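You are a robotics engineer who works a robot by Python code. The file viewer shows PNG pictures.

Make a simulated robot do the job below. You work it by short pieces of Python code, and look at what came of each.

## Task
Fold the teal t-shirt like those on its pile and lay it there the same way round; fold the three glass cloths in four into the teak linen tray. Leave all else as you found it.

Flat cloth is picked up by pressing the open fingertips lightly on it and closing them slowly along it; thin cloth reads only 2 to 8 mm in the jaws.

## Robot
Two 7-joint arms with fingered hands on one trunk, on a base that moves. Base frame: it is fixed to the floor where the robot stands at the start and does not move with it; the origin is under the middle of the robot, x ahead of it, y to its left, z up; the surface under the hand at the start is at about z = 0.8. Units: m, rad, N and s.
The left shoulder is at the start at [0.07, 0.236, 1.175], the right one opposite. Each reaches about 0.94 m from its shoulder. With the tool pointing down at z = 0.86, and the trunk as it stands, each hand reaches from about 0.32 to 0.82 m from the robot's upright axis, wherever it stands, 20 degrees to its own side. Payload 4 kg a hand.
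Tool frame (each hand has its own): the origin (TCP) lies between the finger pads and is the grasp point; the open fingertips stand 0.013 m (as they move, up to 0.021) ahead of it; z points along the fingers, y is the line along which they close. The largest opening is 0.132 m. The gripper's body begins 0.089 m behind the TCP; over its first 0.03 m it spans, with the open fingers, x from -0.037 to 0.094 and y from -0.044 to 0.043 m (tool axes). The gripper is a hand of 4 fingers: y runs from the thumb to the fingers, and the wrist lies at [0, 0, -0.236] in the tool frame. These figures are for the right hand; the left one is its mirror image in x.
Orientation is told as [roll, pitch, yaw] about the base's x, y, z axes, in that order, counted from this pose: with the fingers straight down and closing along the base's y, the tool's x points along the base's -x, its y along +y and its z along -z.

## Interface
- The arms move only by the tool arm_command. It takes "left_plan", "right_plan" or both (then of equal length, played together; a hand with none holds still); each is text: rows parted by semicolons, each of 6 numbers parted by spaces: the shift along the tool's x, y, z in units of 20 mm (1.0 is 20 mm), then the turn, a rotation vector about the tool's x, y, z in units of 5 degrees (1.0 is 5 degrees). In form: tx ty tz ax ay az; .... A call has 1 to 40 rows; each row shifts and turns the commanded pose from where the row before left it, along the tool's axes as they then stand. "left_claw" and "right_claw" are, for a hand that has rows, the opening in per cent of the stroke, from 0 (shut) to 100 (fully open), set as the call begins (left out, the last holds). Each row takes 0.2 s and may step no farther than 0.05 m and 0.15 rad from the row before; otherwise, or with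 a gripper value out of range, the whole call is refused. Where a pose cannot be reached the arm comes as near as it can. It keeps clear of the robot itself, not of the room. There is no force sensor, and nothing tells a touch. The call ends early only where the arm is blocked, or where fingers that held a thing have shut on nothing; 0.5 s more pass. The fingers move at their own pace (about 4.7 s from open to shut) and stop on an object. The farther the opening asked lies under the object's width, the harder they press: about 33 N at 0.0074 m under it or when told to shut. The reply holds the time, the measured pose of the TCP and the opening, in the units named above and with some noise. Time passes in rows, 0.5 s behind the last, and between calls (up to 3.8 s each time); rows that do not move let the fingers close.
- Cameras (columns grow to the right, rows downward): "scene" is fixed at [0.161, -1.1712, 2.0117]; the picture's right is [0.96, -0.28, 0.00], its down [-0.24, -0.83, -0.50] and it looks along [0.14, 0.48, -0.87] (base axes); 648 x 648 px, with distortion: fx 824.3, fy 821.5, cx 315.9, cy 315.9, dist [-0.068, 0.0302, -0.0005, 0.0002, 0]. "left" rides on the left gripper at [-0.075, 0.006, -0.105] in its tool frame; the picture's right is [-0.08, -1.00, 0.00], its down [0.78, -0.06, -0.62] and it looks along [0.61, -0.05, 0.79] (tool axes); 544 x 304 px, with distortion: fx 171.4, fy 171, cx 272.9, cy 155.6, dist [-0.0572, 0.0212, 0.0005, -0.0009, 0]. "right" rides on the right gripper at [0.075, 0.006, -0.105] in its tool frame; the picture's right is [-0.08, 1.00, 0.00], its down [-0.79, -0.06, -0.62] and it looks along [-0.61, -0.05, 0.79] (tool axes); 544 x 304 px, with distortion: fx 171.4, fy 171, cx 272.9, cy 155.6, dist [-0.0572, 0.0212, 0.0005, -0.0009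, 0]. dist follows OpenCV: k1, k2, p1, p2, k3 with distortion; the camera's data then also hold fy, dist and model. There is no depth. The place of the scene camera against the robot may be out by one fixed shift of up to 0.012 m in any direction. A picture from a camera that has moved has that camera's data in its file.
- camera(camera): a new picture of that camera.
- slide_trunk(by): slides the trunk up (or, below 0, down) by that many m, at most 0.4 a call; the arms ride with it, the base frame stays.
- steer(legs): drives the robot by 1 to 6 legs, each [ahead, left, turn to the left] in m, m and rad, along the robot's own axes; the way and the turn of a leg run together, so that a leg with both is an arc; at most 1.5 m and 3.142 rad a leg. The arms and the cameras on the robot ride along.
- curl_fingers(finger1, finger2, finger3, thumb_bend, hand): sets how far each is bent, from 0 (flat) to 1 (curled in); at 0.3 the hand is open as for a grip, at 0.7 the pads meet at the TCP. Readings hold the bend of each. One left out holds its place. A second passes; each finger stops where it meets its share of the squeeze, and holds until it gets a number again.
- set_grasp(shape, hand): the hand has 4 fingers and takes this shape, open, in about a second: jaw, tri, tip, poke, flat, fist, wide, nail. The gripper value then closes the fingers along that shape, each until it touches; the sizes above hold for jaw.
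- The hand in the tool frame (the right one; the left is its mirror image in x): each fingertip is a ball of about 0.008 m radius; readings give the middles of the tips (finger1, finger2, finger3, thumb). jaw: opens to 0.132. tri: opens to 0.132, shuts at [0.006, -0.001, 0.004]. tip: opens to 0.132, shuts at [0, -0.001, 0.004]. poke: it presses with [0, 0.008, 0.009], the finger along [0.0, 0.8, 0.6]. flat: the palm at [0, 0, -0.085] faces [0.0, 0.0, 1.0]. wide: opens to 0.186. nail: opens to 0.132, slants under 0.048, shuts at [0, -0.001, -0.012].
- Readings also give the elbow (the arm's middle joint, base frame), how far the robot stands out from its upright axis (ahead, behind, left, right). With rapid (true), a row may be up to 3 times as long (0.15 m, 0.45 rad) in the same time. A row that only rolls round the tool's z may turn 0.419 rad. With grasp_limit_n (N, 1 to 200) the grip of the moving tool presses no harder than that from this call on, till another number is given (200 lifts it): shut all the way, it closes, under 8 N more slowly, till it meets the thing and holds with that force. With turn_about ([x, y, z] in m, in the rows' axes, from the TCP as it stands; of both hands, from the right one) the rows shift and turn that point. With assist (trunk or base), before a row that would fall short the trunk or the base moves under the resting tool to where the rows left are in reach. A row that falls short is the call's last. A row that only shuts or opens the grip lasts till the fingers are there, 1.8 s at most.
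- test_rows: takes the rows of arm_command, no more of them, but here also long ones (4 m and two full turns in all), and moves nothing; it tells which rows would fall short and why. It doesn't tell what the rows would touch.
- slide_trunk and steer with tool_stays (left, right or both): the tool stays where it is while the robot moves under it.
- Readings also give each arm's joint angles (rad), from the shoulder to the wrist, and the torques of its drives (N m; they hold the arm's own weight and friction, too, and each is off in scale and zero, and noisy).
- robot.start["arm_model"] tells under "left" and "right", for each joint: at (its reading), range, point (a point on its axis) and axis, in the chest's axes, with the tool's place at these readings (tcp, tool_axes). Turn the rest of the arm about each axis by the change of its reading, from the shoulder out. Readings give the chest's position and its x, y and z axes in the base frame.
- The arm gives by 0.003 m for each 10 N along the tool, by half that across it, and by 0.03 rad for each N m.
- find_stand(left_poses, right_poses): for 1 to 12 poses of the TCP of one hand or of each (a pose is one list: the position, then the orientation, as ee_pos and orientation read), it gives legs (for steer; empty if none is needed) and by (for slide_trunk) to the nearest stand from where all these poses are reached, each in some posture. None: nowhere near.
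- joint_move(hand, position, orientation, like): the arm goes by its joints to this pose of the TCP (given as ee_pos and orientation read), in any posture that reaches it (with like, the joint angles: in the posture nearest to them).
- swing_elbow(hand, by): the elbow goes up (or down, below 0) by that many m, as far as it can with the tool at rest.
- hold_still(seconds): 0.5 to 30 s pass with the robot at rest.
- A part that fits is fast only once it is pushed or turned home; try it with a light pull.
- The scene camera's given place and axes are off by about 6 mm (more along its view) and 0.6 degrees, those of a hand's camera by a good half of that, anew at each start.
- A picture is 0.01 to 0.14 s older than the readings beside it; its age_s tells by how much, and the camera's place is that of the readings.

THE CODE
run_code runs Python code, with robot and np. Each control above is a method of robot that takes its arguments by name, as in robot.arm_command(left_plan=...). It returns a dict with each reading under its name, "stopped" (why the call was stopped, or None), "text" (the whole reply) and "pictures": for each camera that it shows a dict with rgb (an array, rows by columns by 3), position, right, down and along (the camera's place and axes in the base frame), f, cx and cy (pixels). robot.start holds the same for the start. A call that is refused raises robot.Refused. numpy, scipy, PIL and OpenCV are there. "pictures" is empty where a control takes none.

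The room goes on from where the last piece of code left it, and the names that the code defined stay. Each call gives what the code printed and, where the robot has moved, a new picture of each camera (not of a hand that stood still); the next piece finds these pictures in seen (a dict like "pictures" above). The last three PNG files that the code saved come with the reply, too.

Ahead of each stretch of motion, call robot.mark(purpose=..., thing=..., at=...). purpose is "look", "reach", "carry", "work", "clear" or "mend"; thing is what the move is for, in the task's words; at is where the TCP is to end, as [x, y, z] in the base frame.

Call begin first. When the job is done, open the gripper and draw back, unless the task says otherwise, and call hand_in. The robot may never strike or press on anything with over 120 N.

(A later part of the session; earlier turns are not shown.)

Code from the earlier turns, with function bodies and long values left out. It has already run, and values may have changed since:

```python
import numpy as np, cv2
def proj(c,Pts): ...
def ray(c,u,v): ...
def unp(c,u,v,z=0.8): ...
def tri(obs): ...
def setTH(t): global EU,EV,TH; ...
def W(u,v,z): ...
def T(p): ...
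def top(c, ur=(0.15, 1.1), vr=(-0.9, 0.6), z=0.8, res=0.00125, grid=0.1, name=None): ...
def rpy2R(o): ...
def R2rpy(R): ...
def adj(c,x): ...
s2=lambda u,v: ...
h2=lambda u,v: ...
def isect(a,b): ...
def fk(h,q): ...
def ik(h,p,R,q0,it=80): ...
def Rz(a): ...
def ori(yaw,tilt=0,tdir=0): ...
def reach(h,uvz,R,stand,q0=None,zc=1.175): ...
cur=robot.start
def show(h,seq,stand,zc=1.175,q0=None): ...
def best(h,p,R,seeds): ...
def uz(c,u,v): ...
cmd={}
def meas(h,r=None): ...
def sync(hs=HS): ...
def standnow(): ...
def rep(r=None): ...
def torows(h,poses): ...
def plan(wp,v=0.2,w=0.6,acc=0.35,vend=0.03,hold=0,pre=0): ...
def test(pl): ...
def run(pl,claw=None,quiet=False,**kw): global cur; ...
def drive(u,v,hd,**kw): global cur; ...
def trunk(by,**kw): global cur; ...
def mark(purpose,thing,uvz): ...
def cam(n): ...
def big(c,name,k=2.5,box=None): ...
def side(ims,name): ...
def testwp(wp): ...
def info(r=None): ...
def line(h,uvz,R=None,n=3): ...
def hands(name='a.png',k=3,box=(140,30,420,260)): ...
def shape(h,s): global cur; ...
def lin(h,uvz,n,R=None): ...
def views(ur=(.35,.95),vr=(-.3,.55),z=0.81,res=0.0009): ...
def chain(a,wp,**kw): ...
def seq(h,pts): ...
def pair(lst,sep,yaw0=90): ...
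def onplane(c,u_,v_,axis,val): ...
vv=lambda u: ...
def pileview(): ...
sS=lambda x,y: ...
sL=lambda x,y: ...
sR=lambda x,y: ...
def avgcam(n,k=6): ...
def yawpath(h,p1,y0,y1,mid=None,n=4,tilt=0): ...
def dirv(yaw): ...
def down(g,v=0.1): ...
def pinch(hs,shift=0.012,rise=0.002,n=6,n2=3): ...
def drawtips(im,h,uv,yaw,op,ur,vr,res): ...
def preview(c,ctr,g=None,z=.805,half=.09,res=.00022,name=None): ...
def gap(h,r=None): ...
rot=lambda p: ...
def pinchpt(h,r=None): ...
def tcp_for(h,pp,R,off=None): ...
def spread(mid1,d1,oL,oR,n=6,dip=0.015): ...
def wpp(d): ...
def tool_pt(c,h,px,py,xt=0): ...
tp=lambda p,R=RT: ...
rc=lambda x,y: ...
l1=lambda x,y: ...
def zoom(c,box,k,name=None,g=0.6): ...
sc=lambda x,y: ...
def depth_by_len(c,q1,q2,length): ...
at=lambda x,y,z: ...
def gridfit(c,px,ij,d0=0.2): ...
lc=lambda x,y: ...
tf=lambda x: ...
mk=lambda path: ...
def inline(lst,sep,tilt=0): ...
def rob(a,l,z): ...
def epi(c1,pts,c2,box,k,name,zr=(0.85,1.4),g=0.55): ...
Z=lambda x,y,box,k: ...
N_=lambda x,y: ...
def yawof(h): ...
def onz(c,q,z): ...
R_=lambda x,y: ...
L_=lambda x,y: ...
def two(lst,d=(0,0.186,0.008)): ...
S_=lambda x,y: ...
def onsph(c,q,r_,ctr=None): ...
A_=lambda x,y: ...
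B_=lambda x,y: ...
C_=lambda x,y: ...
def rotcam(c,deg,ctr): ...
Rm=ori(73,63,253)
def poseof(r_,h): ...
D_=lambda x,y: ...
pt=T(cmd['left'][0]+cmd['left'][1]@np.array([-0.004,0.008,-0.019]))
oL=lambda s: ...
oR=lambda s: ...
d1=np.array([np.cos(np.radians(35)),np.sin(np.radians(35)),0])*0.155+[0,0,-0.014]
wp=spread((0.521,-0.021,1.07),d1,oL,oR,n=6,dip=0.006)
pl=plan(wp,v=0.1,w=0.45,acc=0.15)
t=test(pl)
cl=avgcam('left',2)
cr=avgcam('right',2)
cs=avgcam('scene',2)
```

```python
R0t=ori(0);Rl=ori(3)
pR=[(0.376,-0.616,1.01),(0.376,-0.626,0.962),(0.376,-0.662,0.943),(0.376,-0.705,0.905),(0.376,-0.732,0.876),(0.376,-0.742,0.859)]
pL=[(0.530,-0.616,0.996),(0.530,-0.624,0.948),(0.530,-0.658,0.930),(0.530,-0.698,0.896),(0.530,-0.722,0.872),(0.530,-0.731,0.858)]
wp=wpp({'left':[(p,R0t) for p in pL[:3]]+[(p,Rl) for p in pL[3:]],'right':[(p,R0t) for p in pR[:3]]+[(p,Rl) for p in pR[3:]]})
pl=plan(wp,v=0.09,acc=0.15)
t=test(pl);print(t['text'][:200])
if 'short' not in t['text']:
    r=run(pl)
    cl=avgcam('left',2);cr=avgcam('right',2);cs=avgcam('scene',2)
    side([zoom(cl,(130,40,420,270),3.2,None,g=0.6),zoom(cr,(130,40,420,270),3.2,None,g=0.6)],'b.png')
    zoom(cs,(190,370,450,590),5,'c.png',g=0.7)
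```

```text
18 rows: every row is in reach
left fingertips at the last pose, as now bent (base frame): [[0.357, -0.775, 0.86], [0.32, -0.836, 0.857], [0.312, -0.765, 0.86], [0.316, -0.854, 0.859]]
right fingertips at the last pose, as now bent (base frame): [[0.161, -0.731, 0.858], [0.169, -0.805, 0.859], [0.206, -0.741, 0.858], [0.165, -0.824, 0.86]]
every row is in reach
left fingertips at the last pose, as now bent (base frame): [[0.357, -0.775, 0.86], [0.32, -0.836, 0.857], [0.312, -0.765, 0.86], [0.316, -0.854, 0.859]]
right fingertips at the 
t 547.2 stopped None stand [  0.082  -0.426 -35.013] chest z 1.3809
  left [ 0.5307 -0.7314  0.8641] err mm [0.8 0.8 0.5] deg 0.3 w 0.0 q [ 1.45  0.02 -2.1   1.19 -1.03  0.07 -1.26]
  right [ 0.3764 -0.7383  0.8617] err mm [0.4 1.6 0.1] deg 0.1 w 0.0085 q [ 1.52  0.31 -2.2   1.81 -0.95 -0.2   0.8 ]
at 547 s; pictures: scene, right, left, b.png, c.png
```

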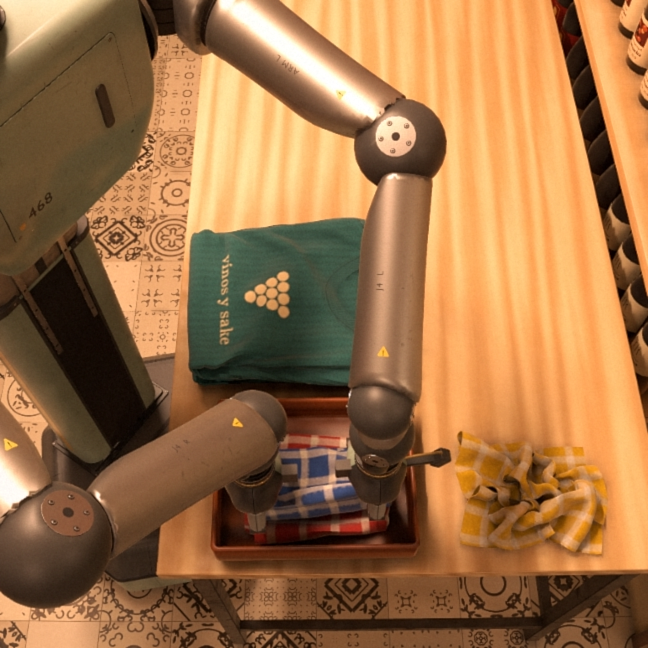

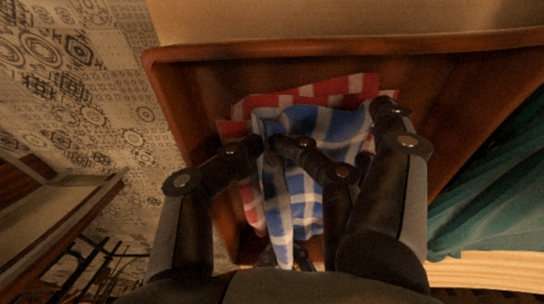

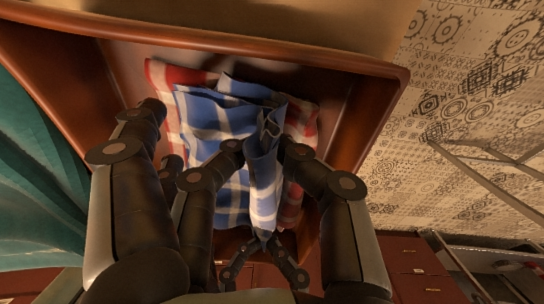

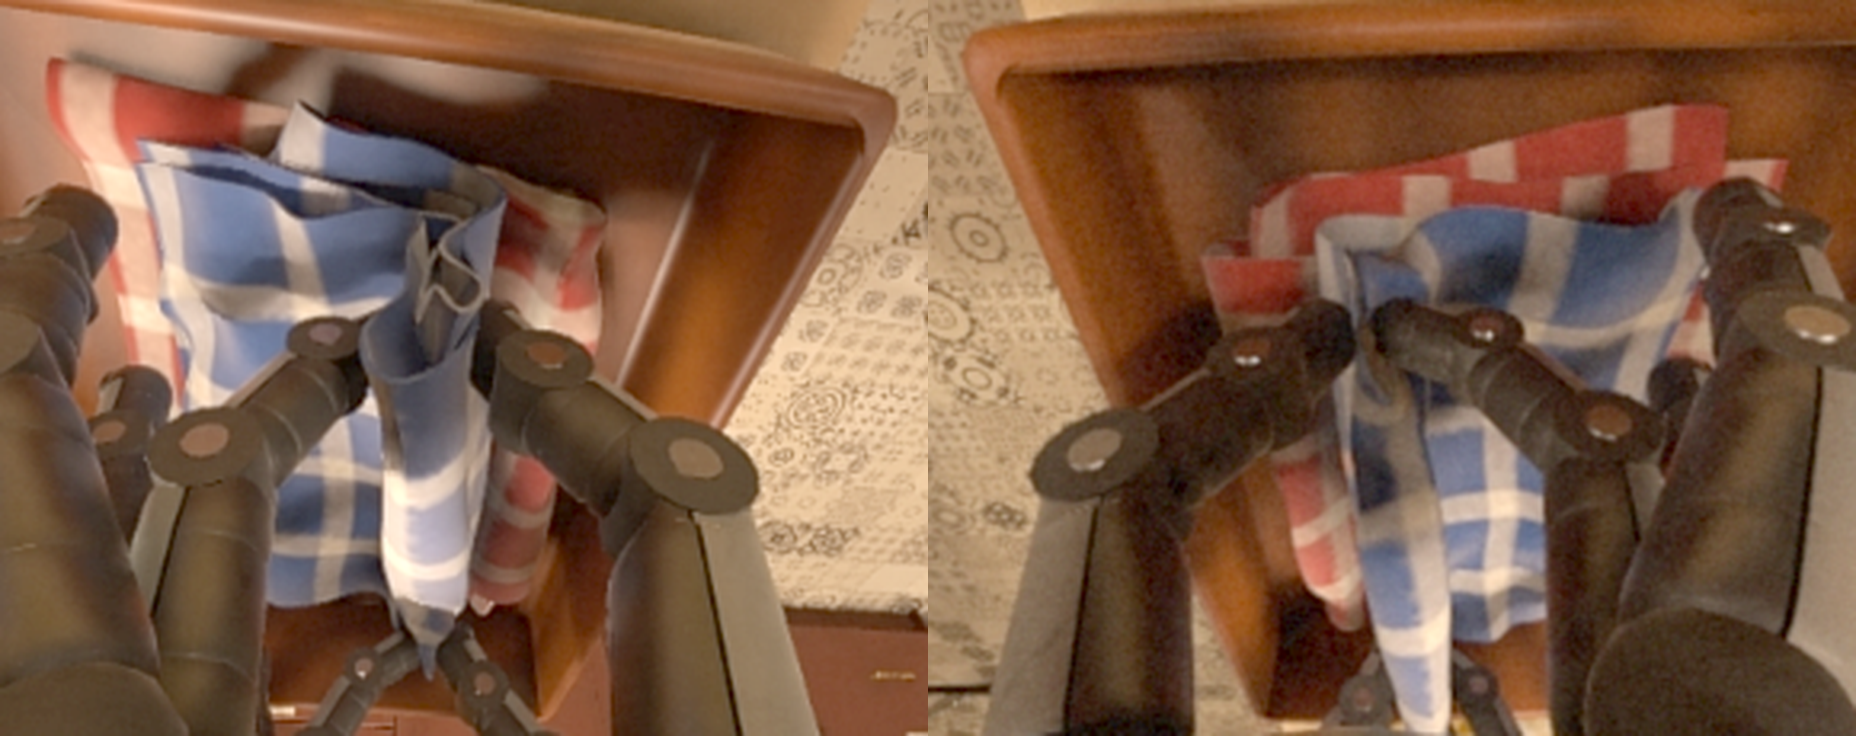

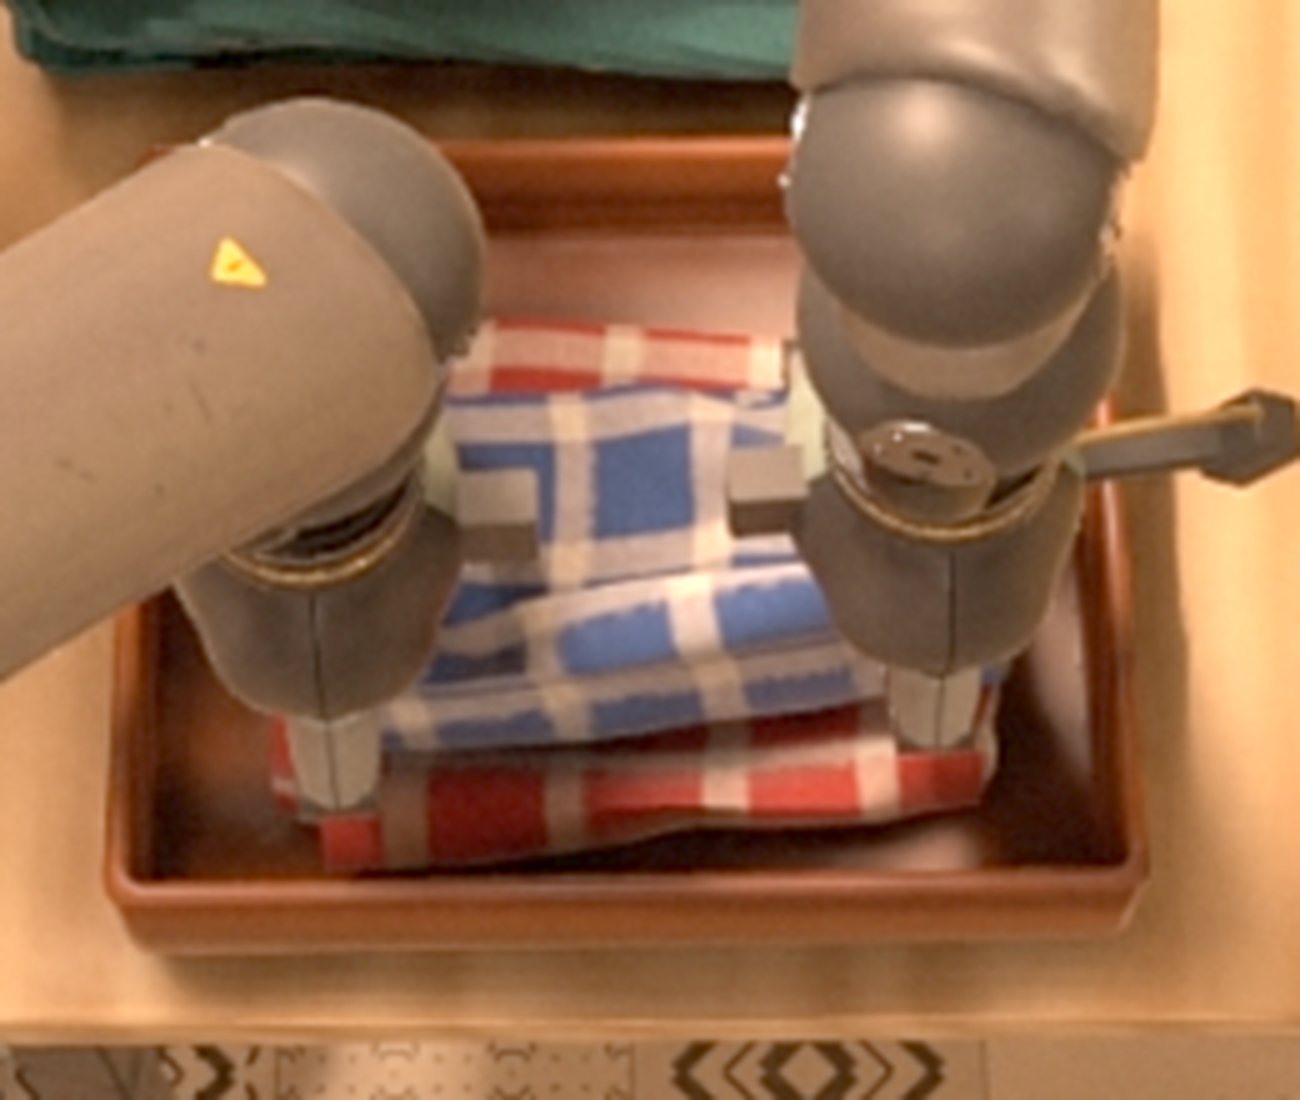

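```python
cl=avgcam('left',8);cr=avgcam('right',4)
zoom(cl,(160,55,320,175),9,'a.png',g=0.55)
side([top(cl,ur=(0.46,0.62),vr=(-0.80,-0.58),z=0.83,res=0.00025,grid=0.02),top(cr,ur=(0.30,0.46),vr=(-0.80,-0.58),z=0.83,res=0.00025,grid=0.02)],'b.png')
```

```text
at 547 s; pictures: a.png, b.png
```

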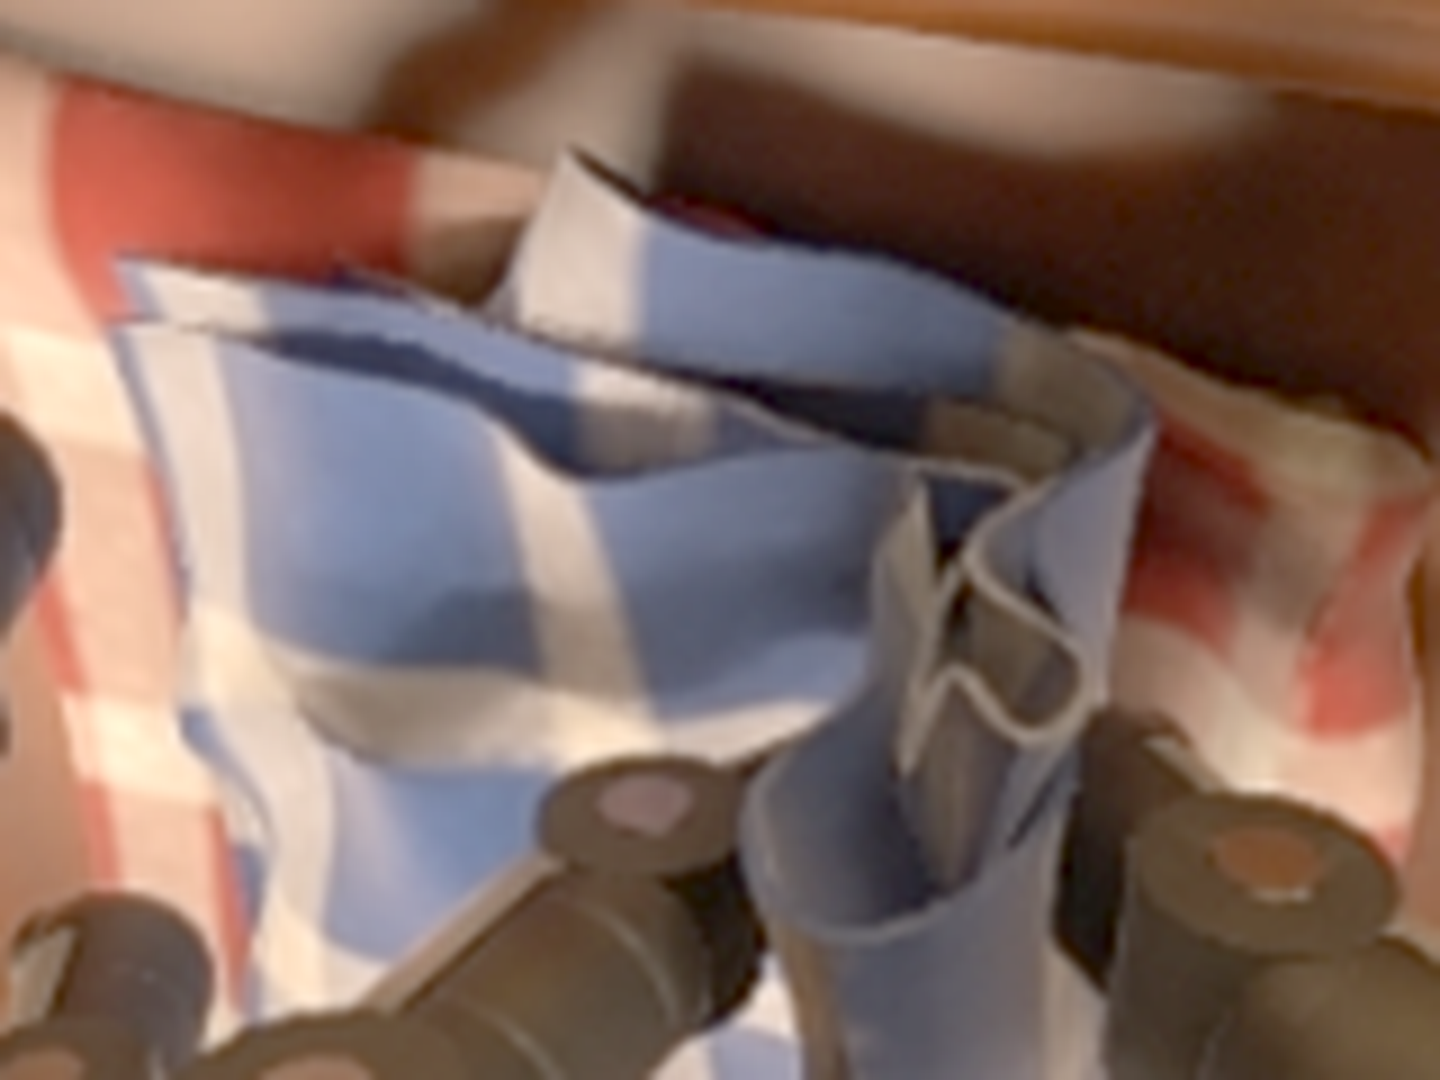

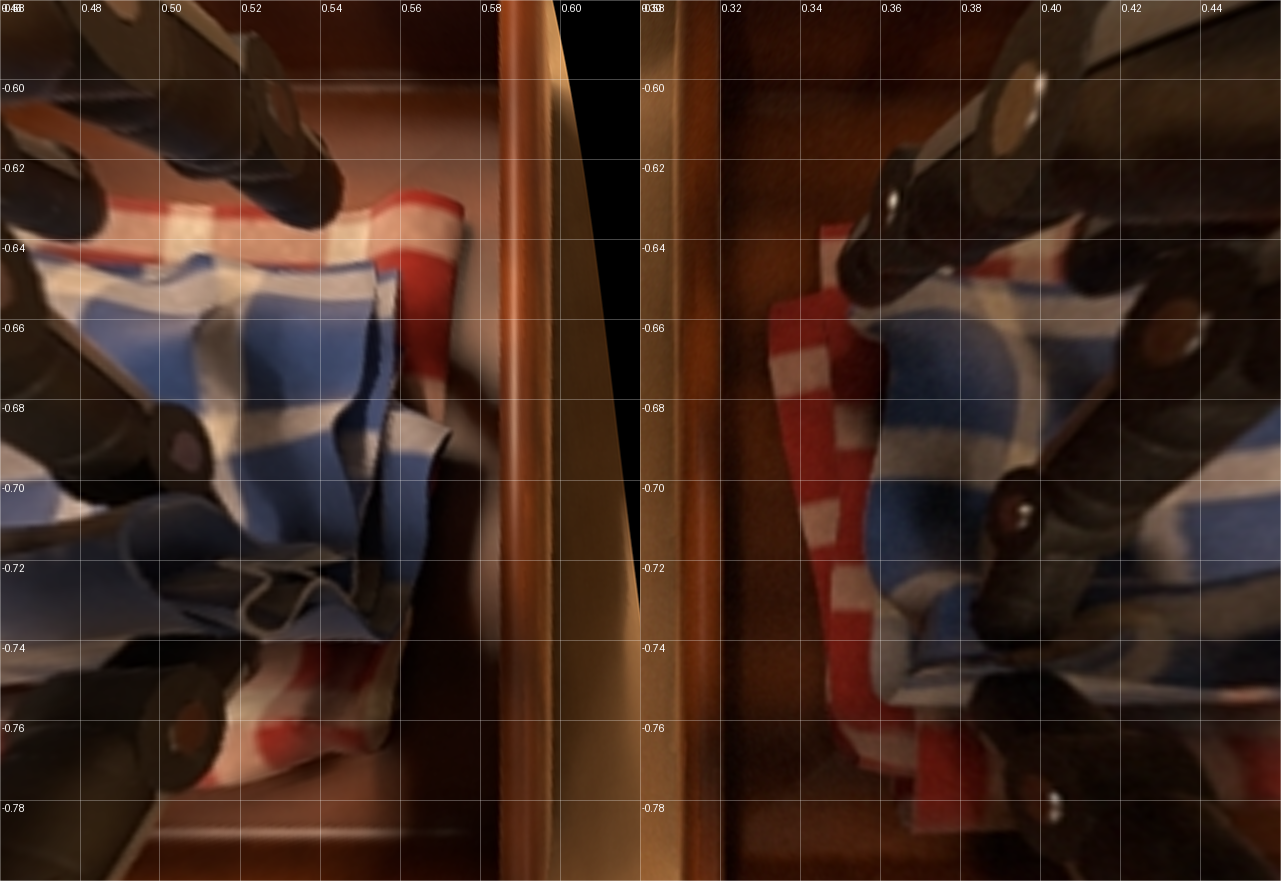

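```python
mark('mend','blue glass cloth',(0.376,-0.675,0.872))
pR=[(0.376,-0.715,0.925),(0.376,-0.715,0.985),(0.376,-0.755,1.002),(0.376,-0.778,0.99)]
pL=[(0.530,-0.71,0.915),(0.530,-0.715,0.972),(0.530,-0.755,0.988),(0.530,-0.778,0.976)]
wp=wpp({'left':[(p,R0t) for p in pL],'right':[(p,R0t) for p in pR]})
pl=plan(wp,v=0.09,acc=0.15)
t=test(pl);print(t['text'][:200])
if 'short' not in t['text']:
    r=run(pl)
    cl=avgcam('left',2);cr=avgcam('right',2);cs=avgcam('scene',2)
    side([zoom(cl,(130,10,420,240),3.2,None,g=0.6),zoom(cr,(130,10,420,240),3.2,None,g=0.6)],'b.png')
    zoom(cs,(190,370,450,590),5,'c.png',g=0.7)
```

```text
14 rows: every row is in reach
left fingertips at the last pose, as now bent (base frame): [[0.348, -0.822, 0.978], [0.308, -0.881, 0.975], [0.304, -0.81, 0.978], [0.303, -0.899, 0.977]]
right fingertips at the last pose, as now bent (base frame): [[0.156, -0.766, 0.989], [0.16, -0.84, 0.99], [0.201, -0.778, 0.989], [0.155, -0.859, 0.991]]
every row is in reach
left fingertips at the last pose, as now bent (base frame): [[0.348, -0.822, 0.978], [0.308, -0.881, 0.975], [0.304, -0.81, 0.978], [0.303, -0.899, 0.977]]
right fingertips at th
t 550.6 stopped None stand [  0.082  -0.426 -35.013] chest z 1.3822
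  left [ 0.5306 -0.7791  0.9819] err mm [0.7 0.1 0.2] deg 0.4 w 0.0 q [ 1.65 -0.05 -2.03  1.18 -1.17  0.23 -1.26]
  right [ 0.3762 -0.7755  0.9928] err mm [0.1 0.5 0.2] deg 0.3 w 0.0085 q [ 1.77  0.48 -2.08  2.02 -1.12 -0.01  0.89]
at 551 s; pictures: scene, right, left, b.png, c.png
```

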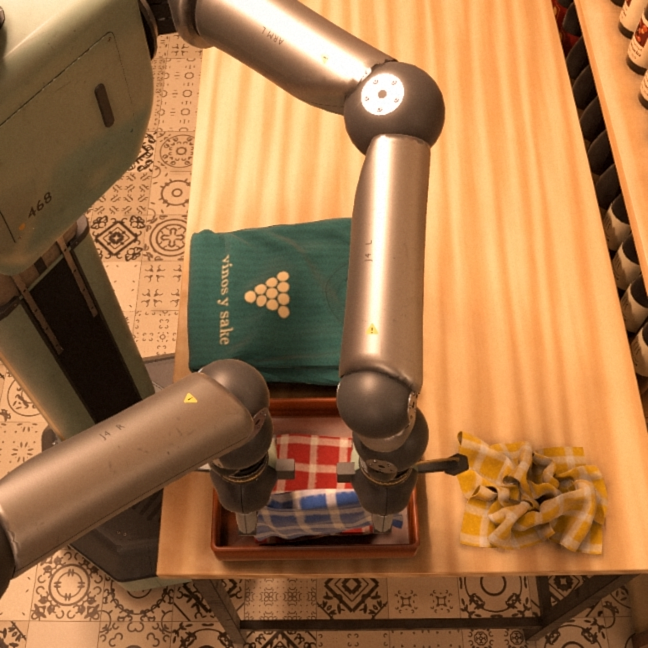

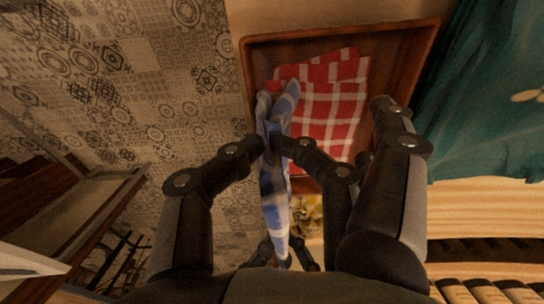

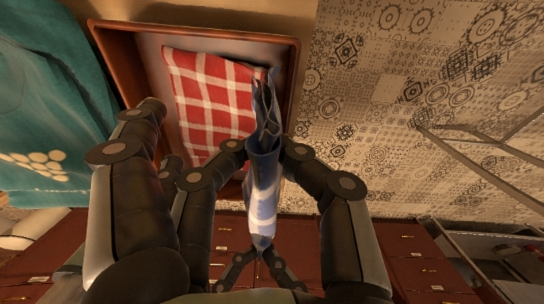

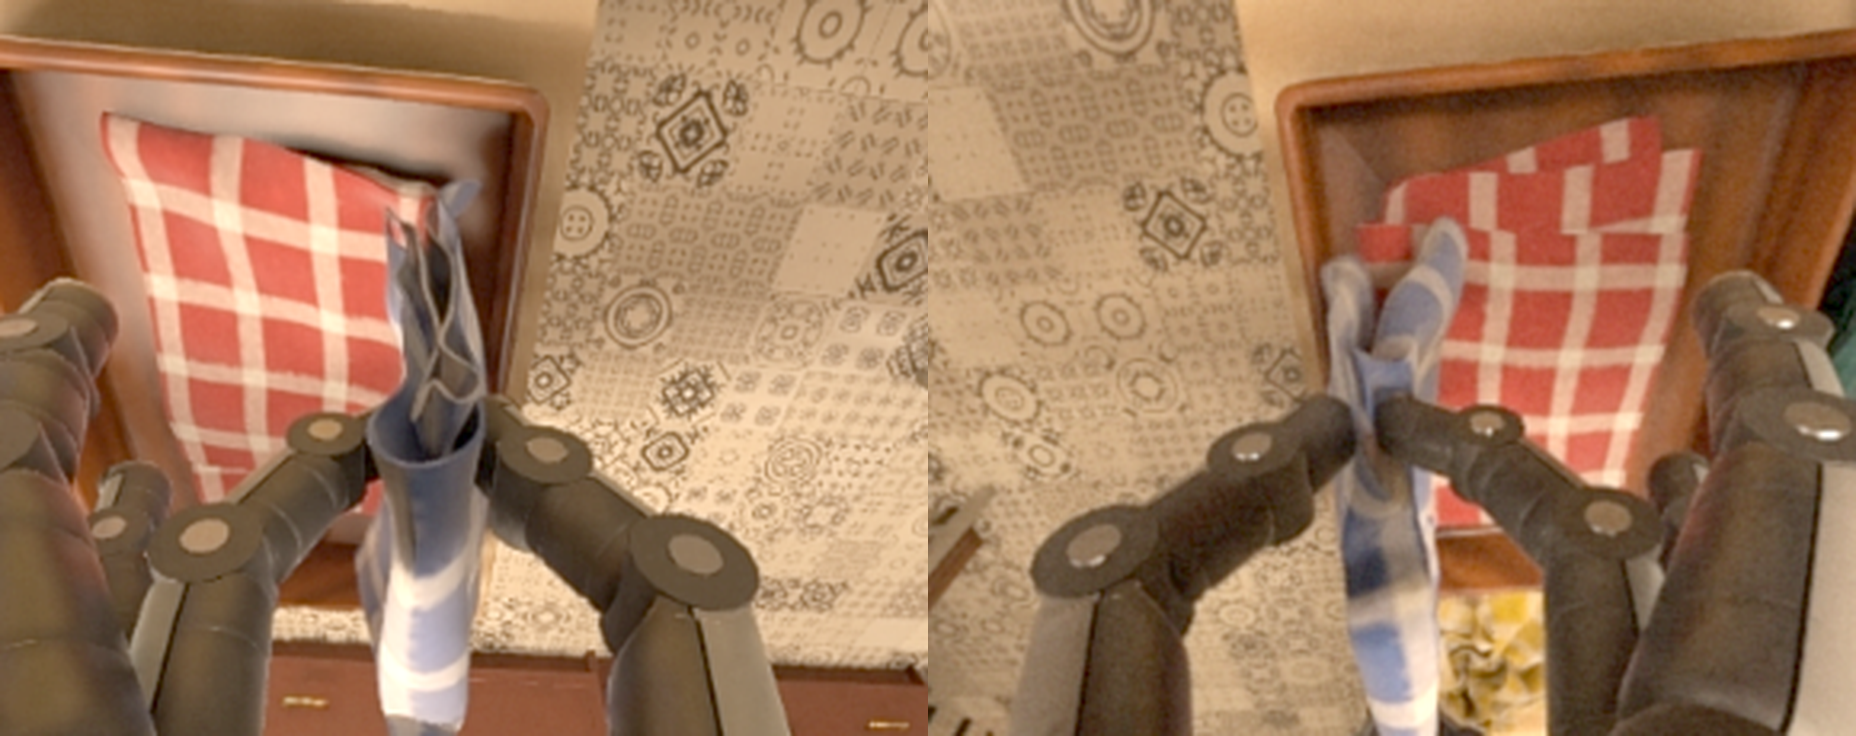

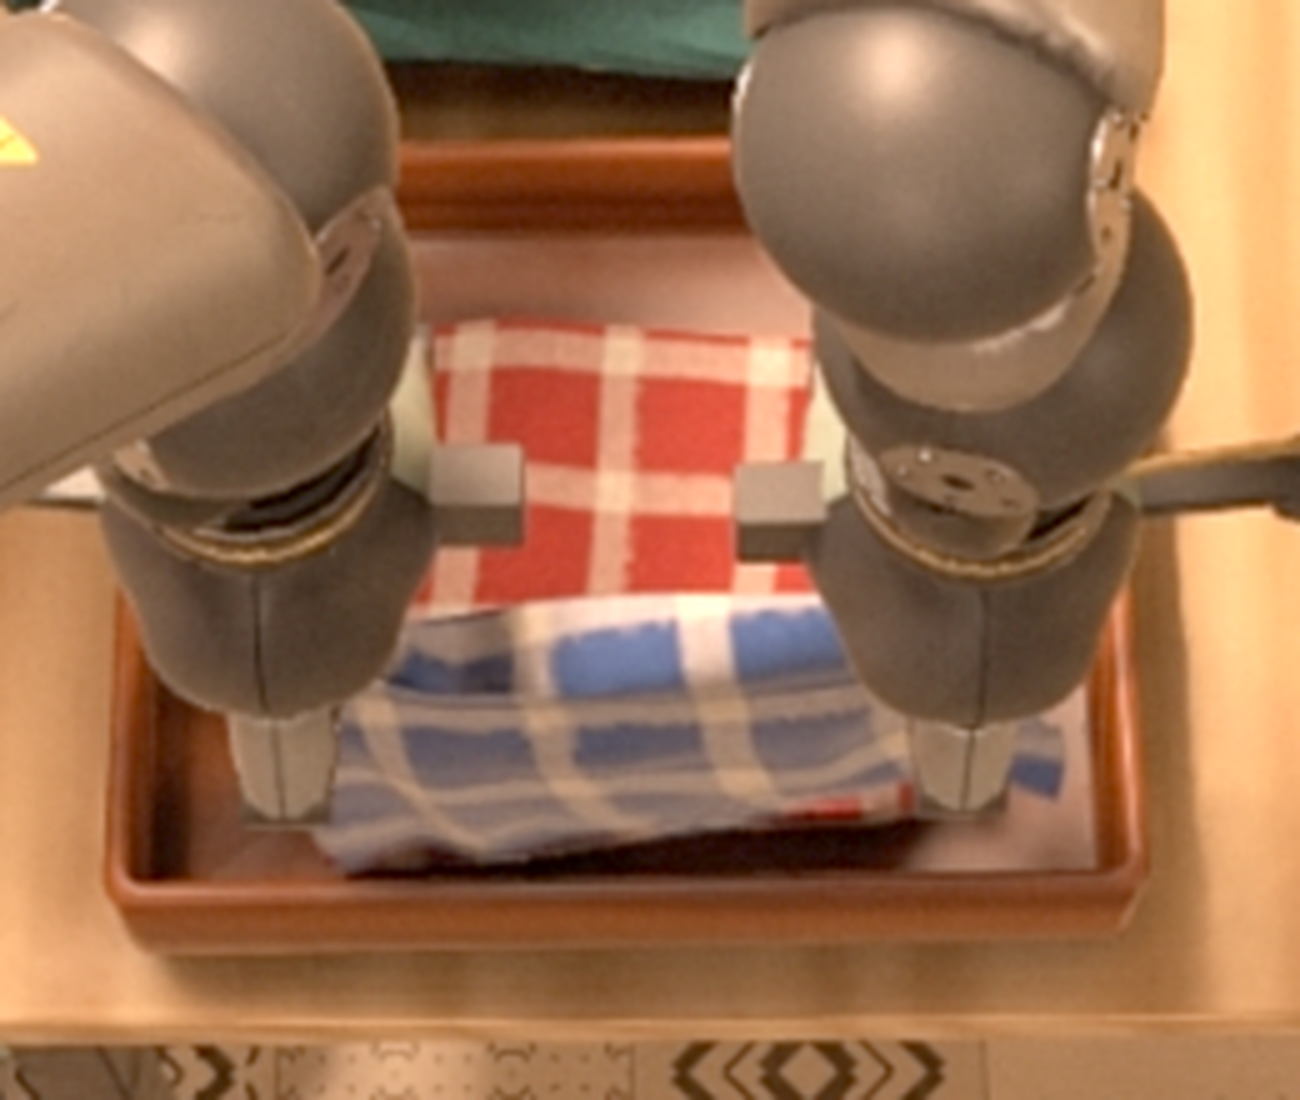

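```python
Rl=ori(-2)
pR=[(0.376,-0.783,0.972),(0.376,-0.757,0.952),(0.376,-0.722,0.918),(0.376,-0.688,0.884),(0.376,-0.672,0.868)]
pL=[(0.529,-0.783,0.958),(0.529,-0.759,0.938),(0.529,-0.726,0.907),(0.529,-0.697,0.88),(0.529,-0.682,0.866)]
wp=wpp({'left':[(p,R0t) for p in pL[:3]]+[(p,Rl) for p in pL[3:]],'right':[(p,R0t) for p in pR[:3]]+[(p,Rl) for p in pR[3:]]})
mark('carry','blue glass cloth',tuple(wp['right'][-1][0]))
pl=plan(wp,v=0.08,acc=0.15)
t=test(pl);print(t['text'][:200])
if 'short' not in t['text']:
    r=run(pl)
    cl=avgcam('left',3);cr=avgcam('right',3);cs=avgcam('scene',2)
    side([zoom(cl,(130,40,420,270),3.2,None,g=0.6),zoom(cr,(130,40,420,270),3.2,None,g=0.6)],'b.png')
    zoom(cs,(190,370,450,590),5,'c.png',g=0.7)
```

```text
13 rows: every row is in reach
left fingertips at the last pose, as now bent (base frame): [[0.375, -0.731, 0.868], [0.333, -0.789, 0.865], [0.331, -0.717, 0.868], [0.328, -0.806, 0.867]]
right fingertips at the last pose, as now bent (base frame): [[0.187, -0.664, 0.867], [0.188, -0.738, 0.868], [0.231, -0.677, 0.867], [0.182, -0.756, 0.869]]
every row is in reach
left fingertips at the last pose, as now bent (base frame): [[0.375, -0.731, 0.868], [0.333, -0.789, 0.865], [0.331, -0.717, 0.868], [0.328, -0.806, 0.867]]
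right fingertips at t
t 554.4 stopped None stand [  0.082  -0.426 -35.013] chest z 1.384
  left [ 0.5301 -0.6822  0.8717] err mm [1.2 1.  0.1] deg 0.3 w 0.0 q [ 1.49  0.15 -2.12  1.42 -1.    0.   -1.28]
  right [ 0.3772 -0.6686  0.8716] err mm [1.1 1.4 1. ] deg 0.7 w 0.0085 q [ 1.46  0.19 -2.12  1.84 -1.03 -0.24  1.04]
at 554 s; pictures: scene, right, left, b.png, c.png
```

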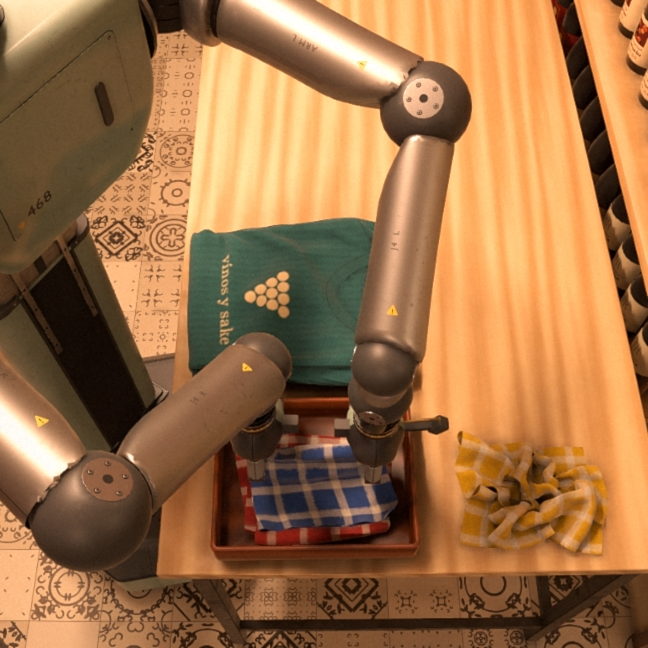

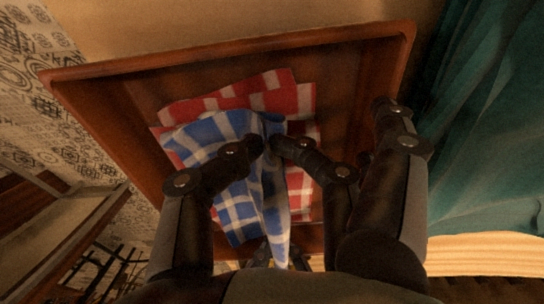

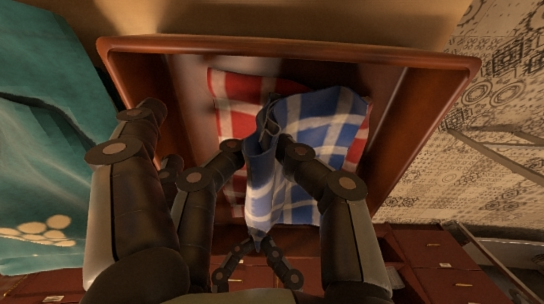

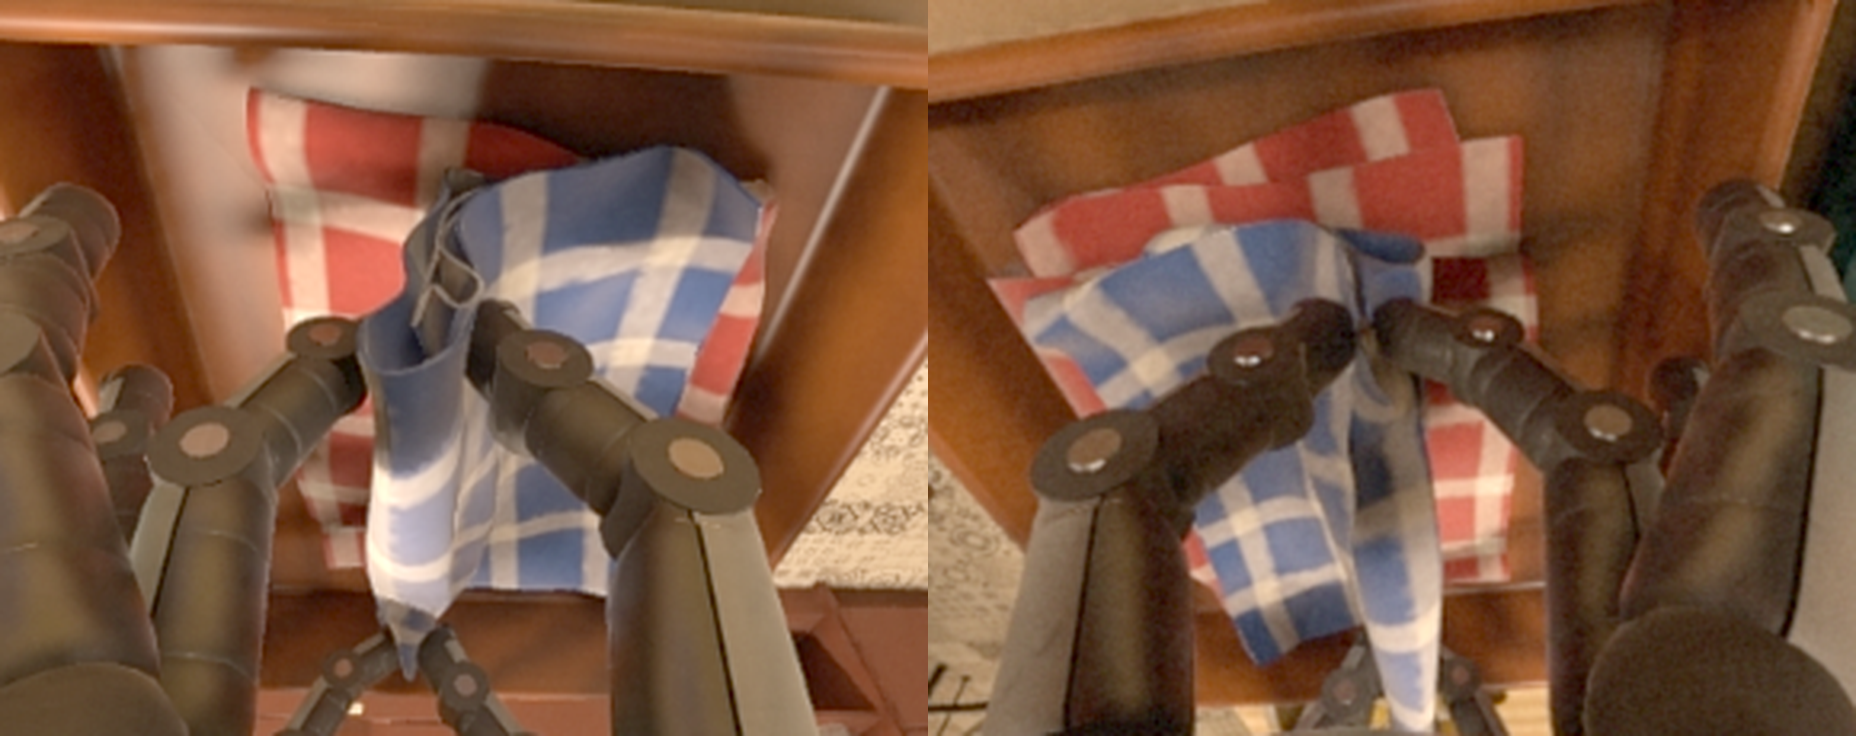

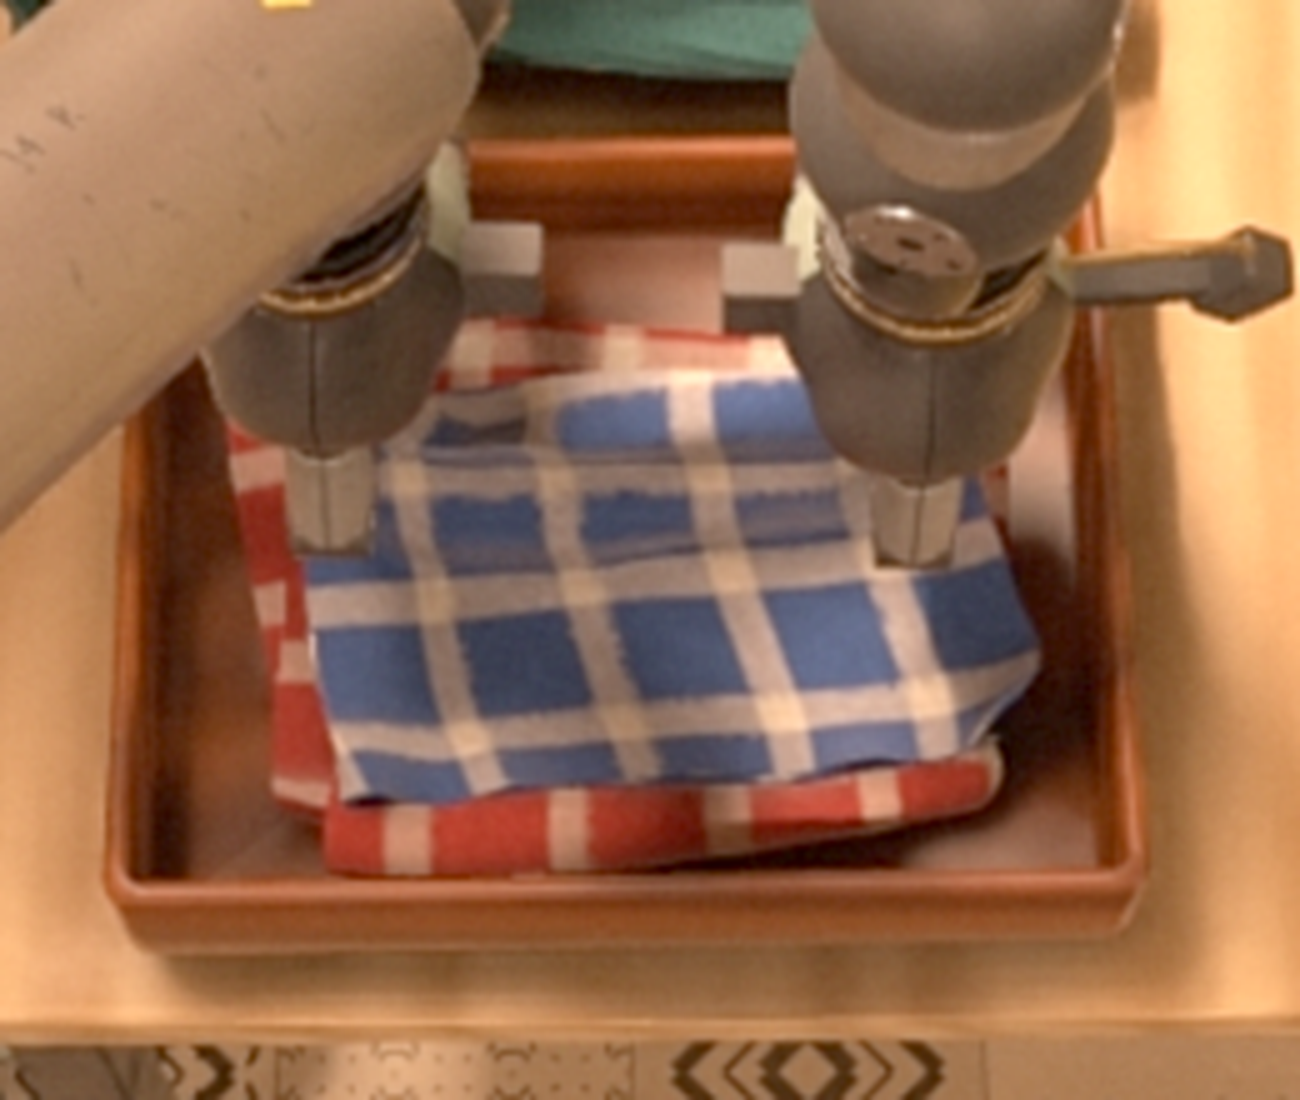

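```python
cl=avgcam('left',8);cr=avgcam('right',8);cs=avgcam('scene',6)
zoom(cl,(235,65,395,185),9,'a.png',g=0.5)
zoom(cr,(140,80,300,200),9,'b.png',g=0.45)
zoom(cs,(235,470,415,555),9,'c.png',g=0.7)
```

```text
at 554 s; pictures: a.png, b.png, c.png
```

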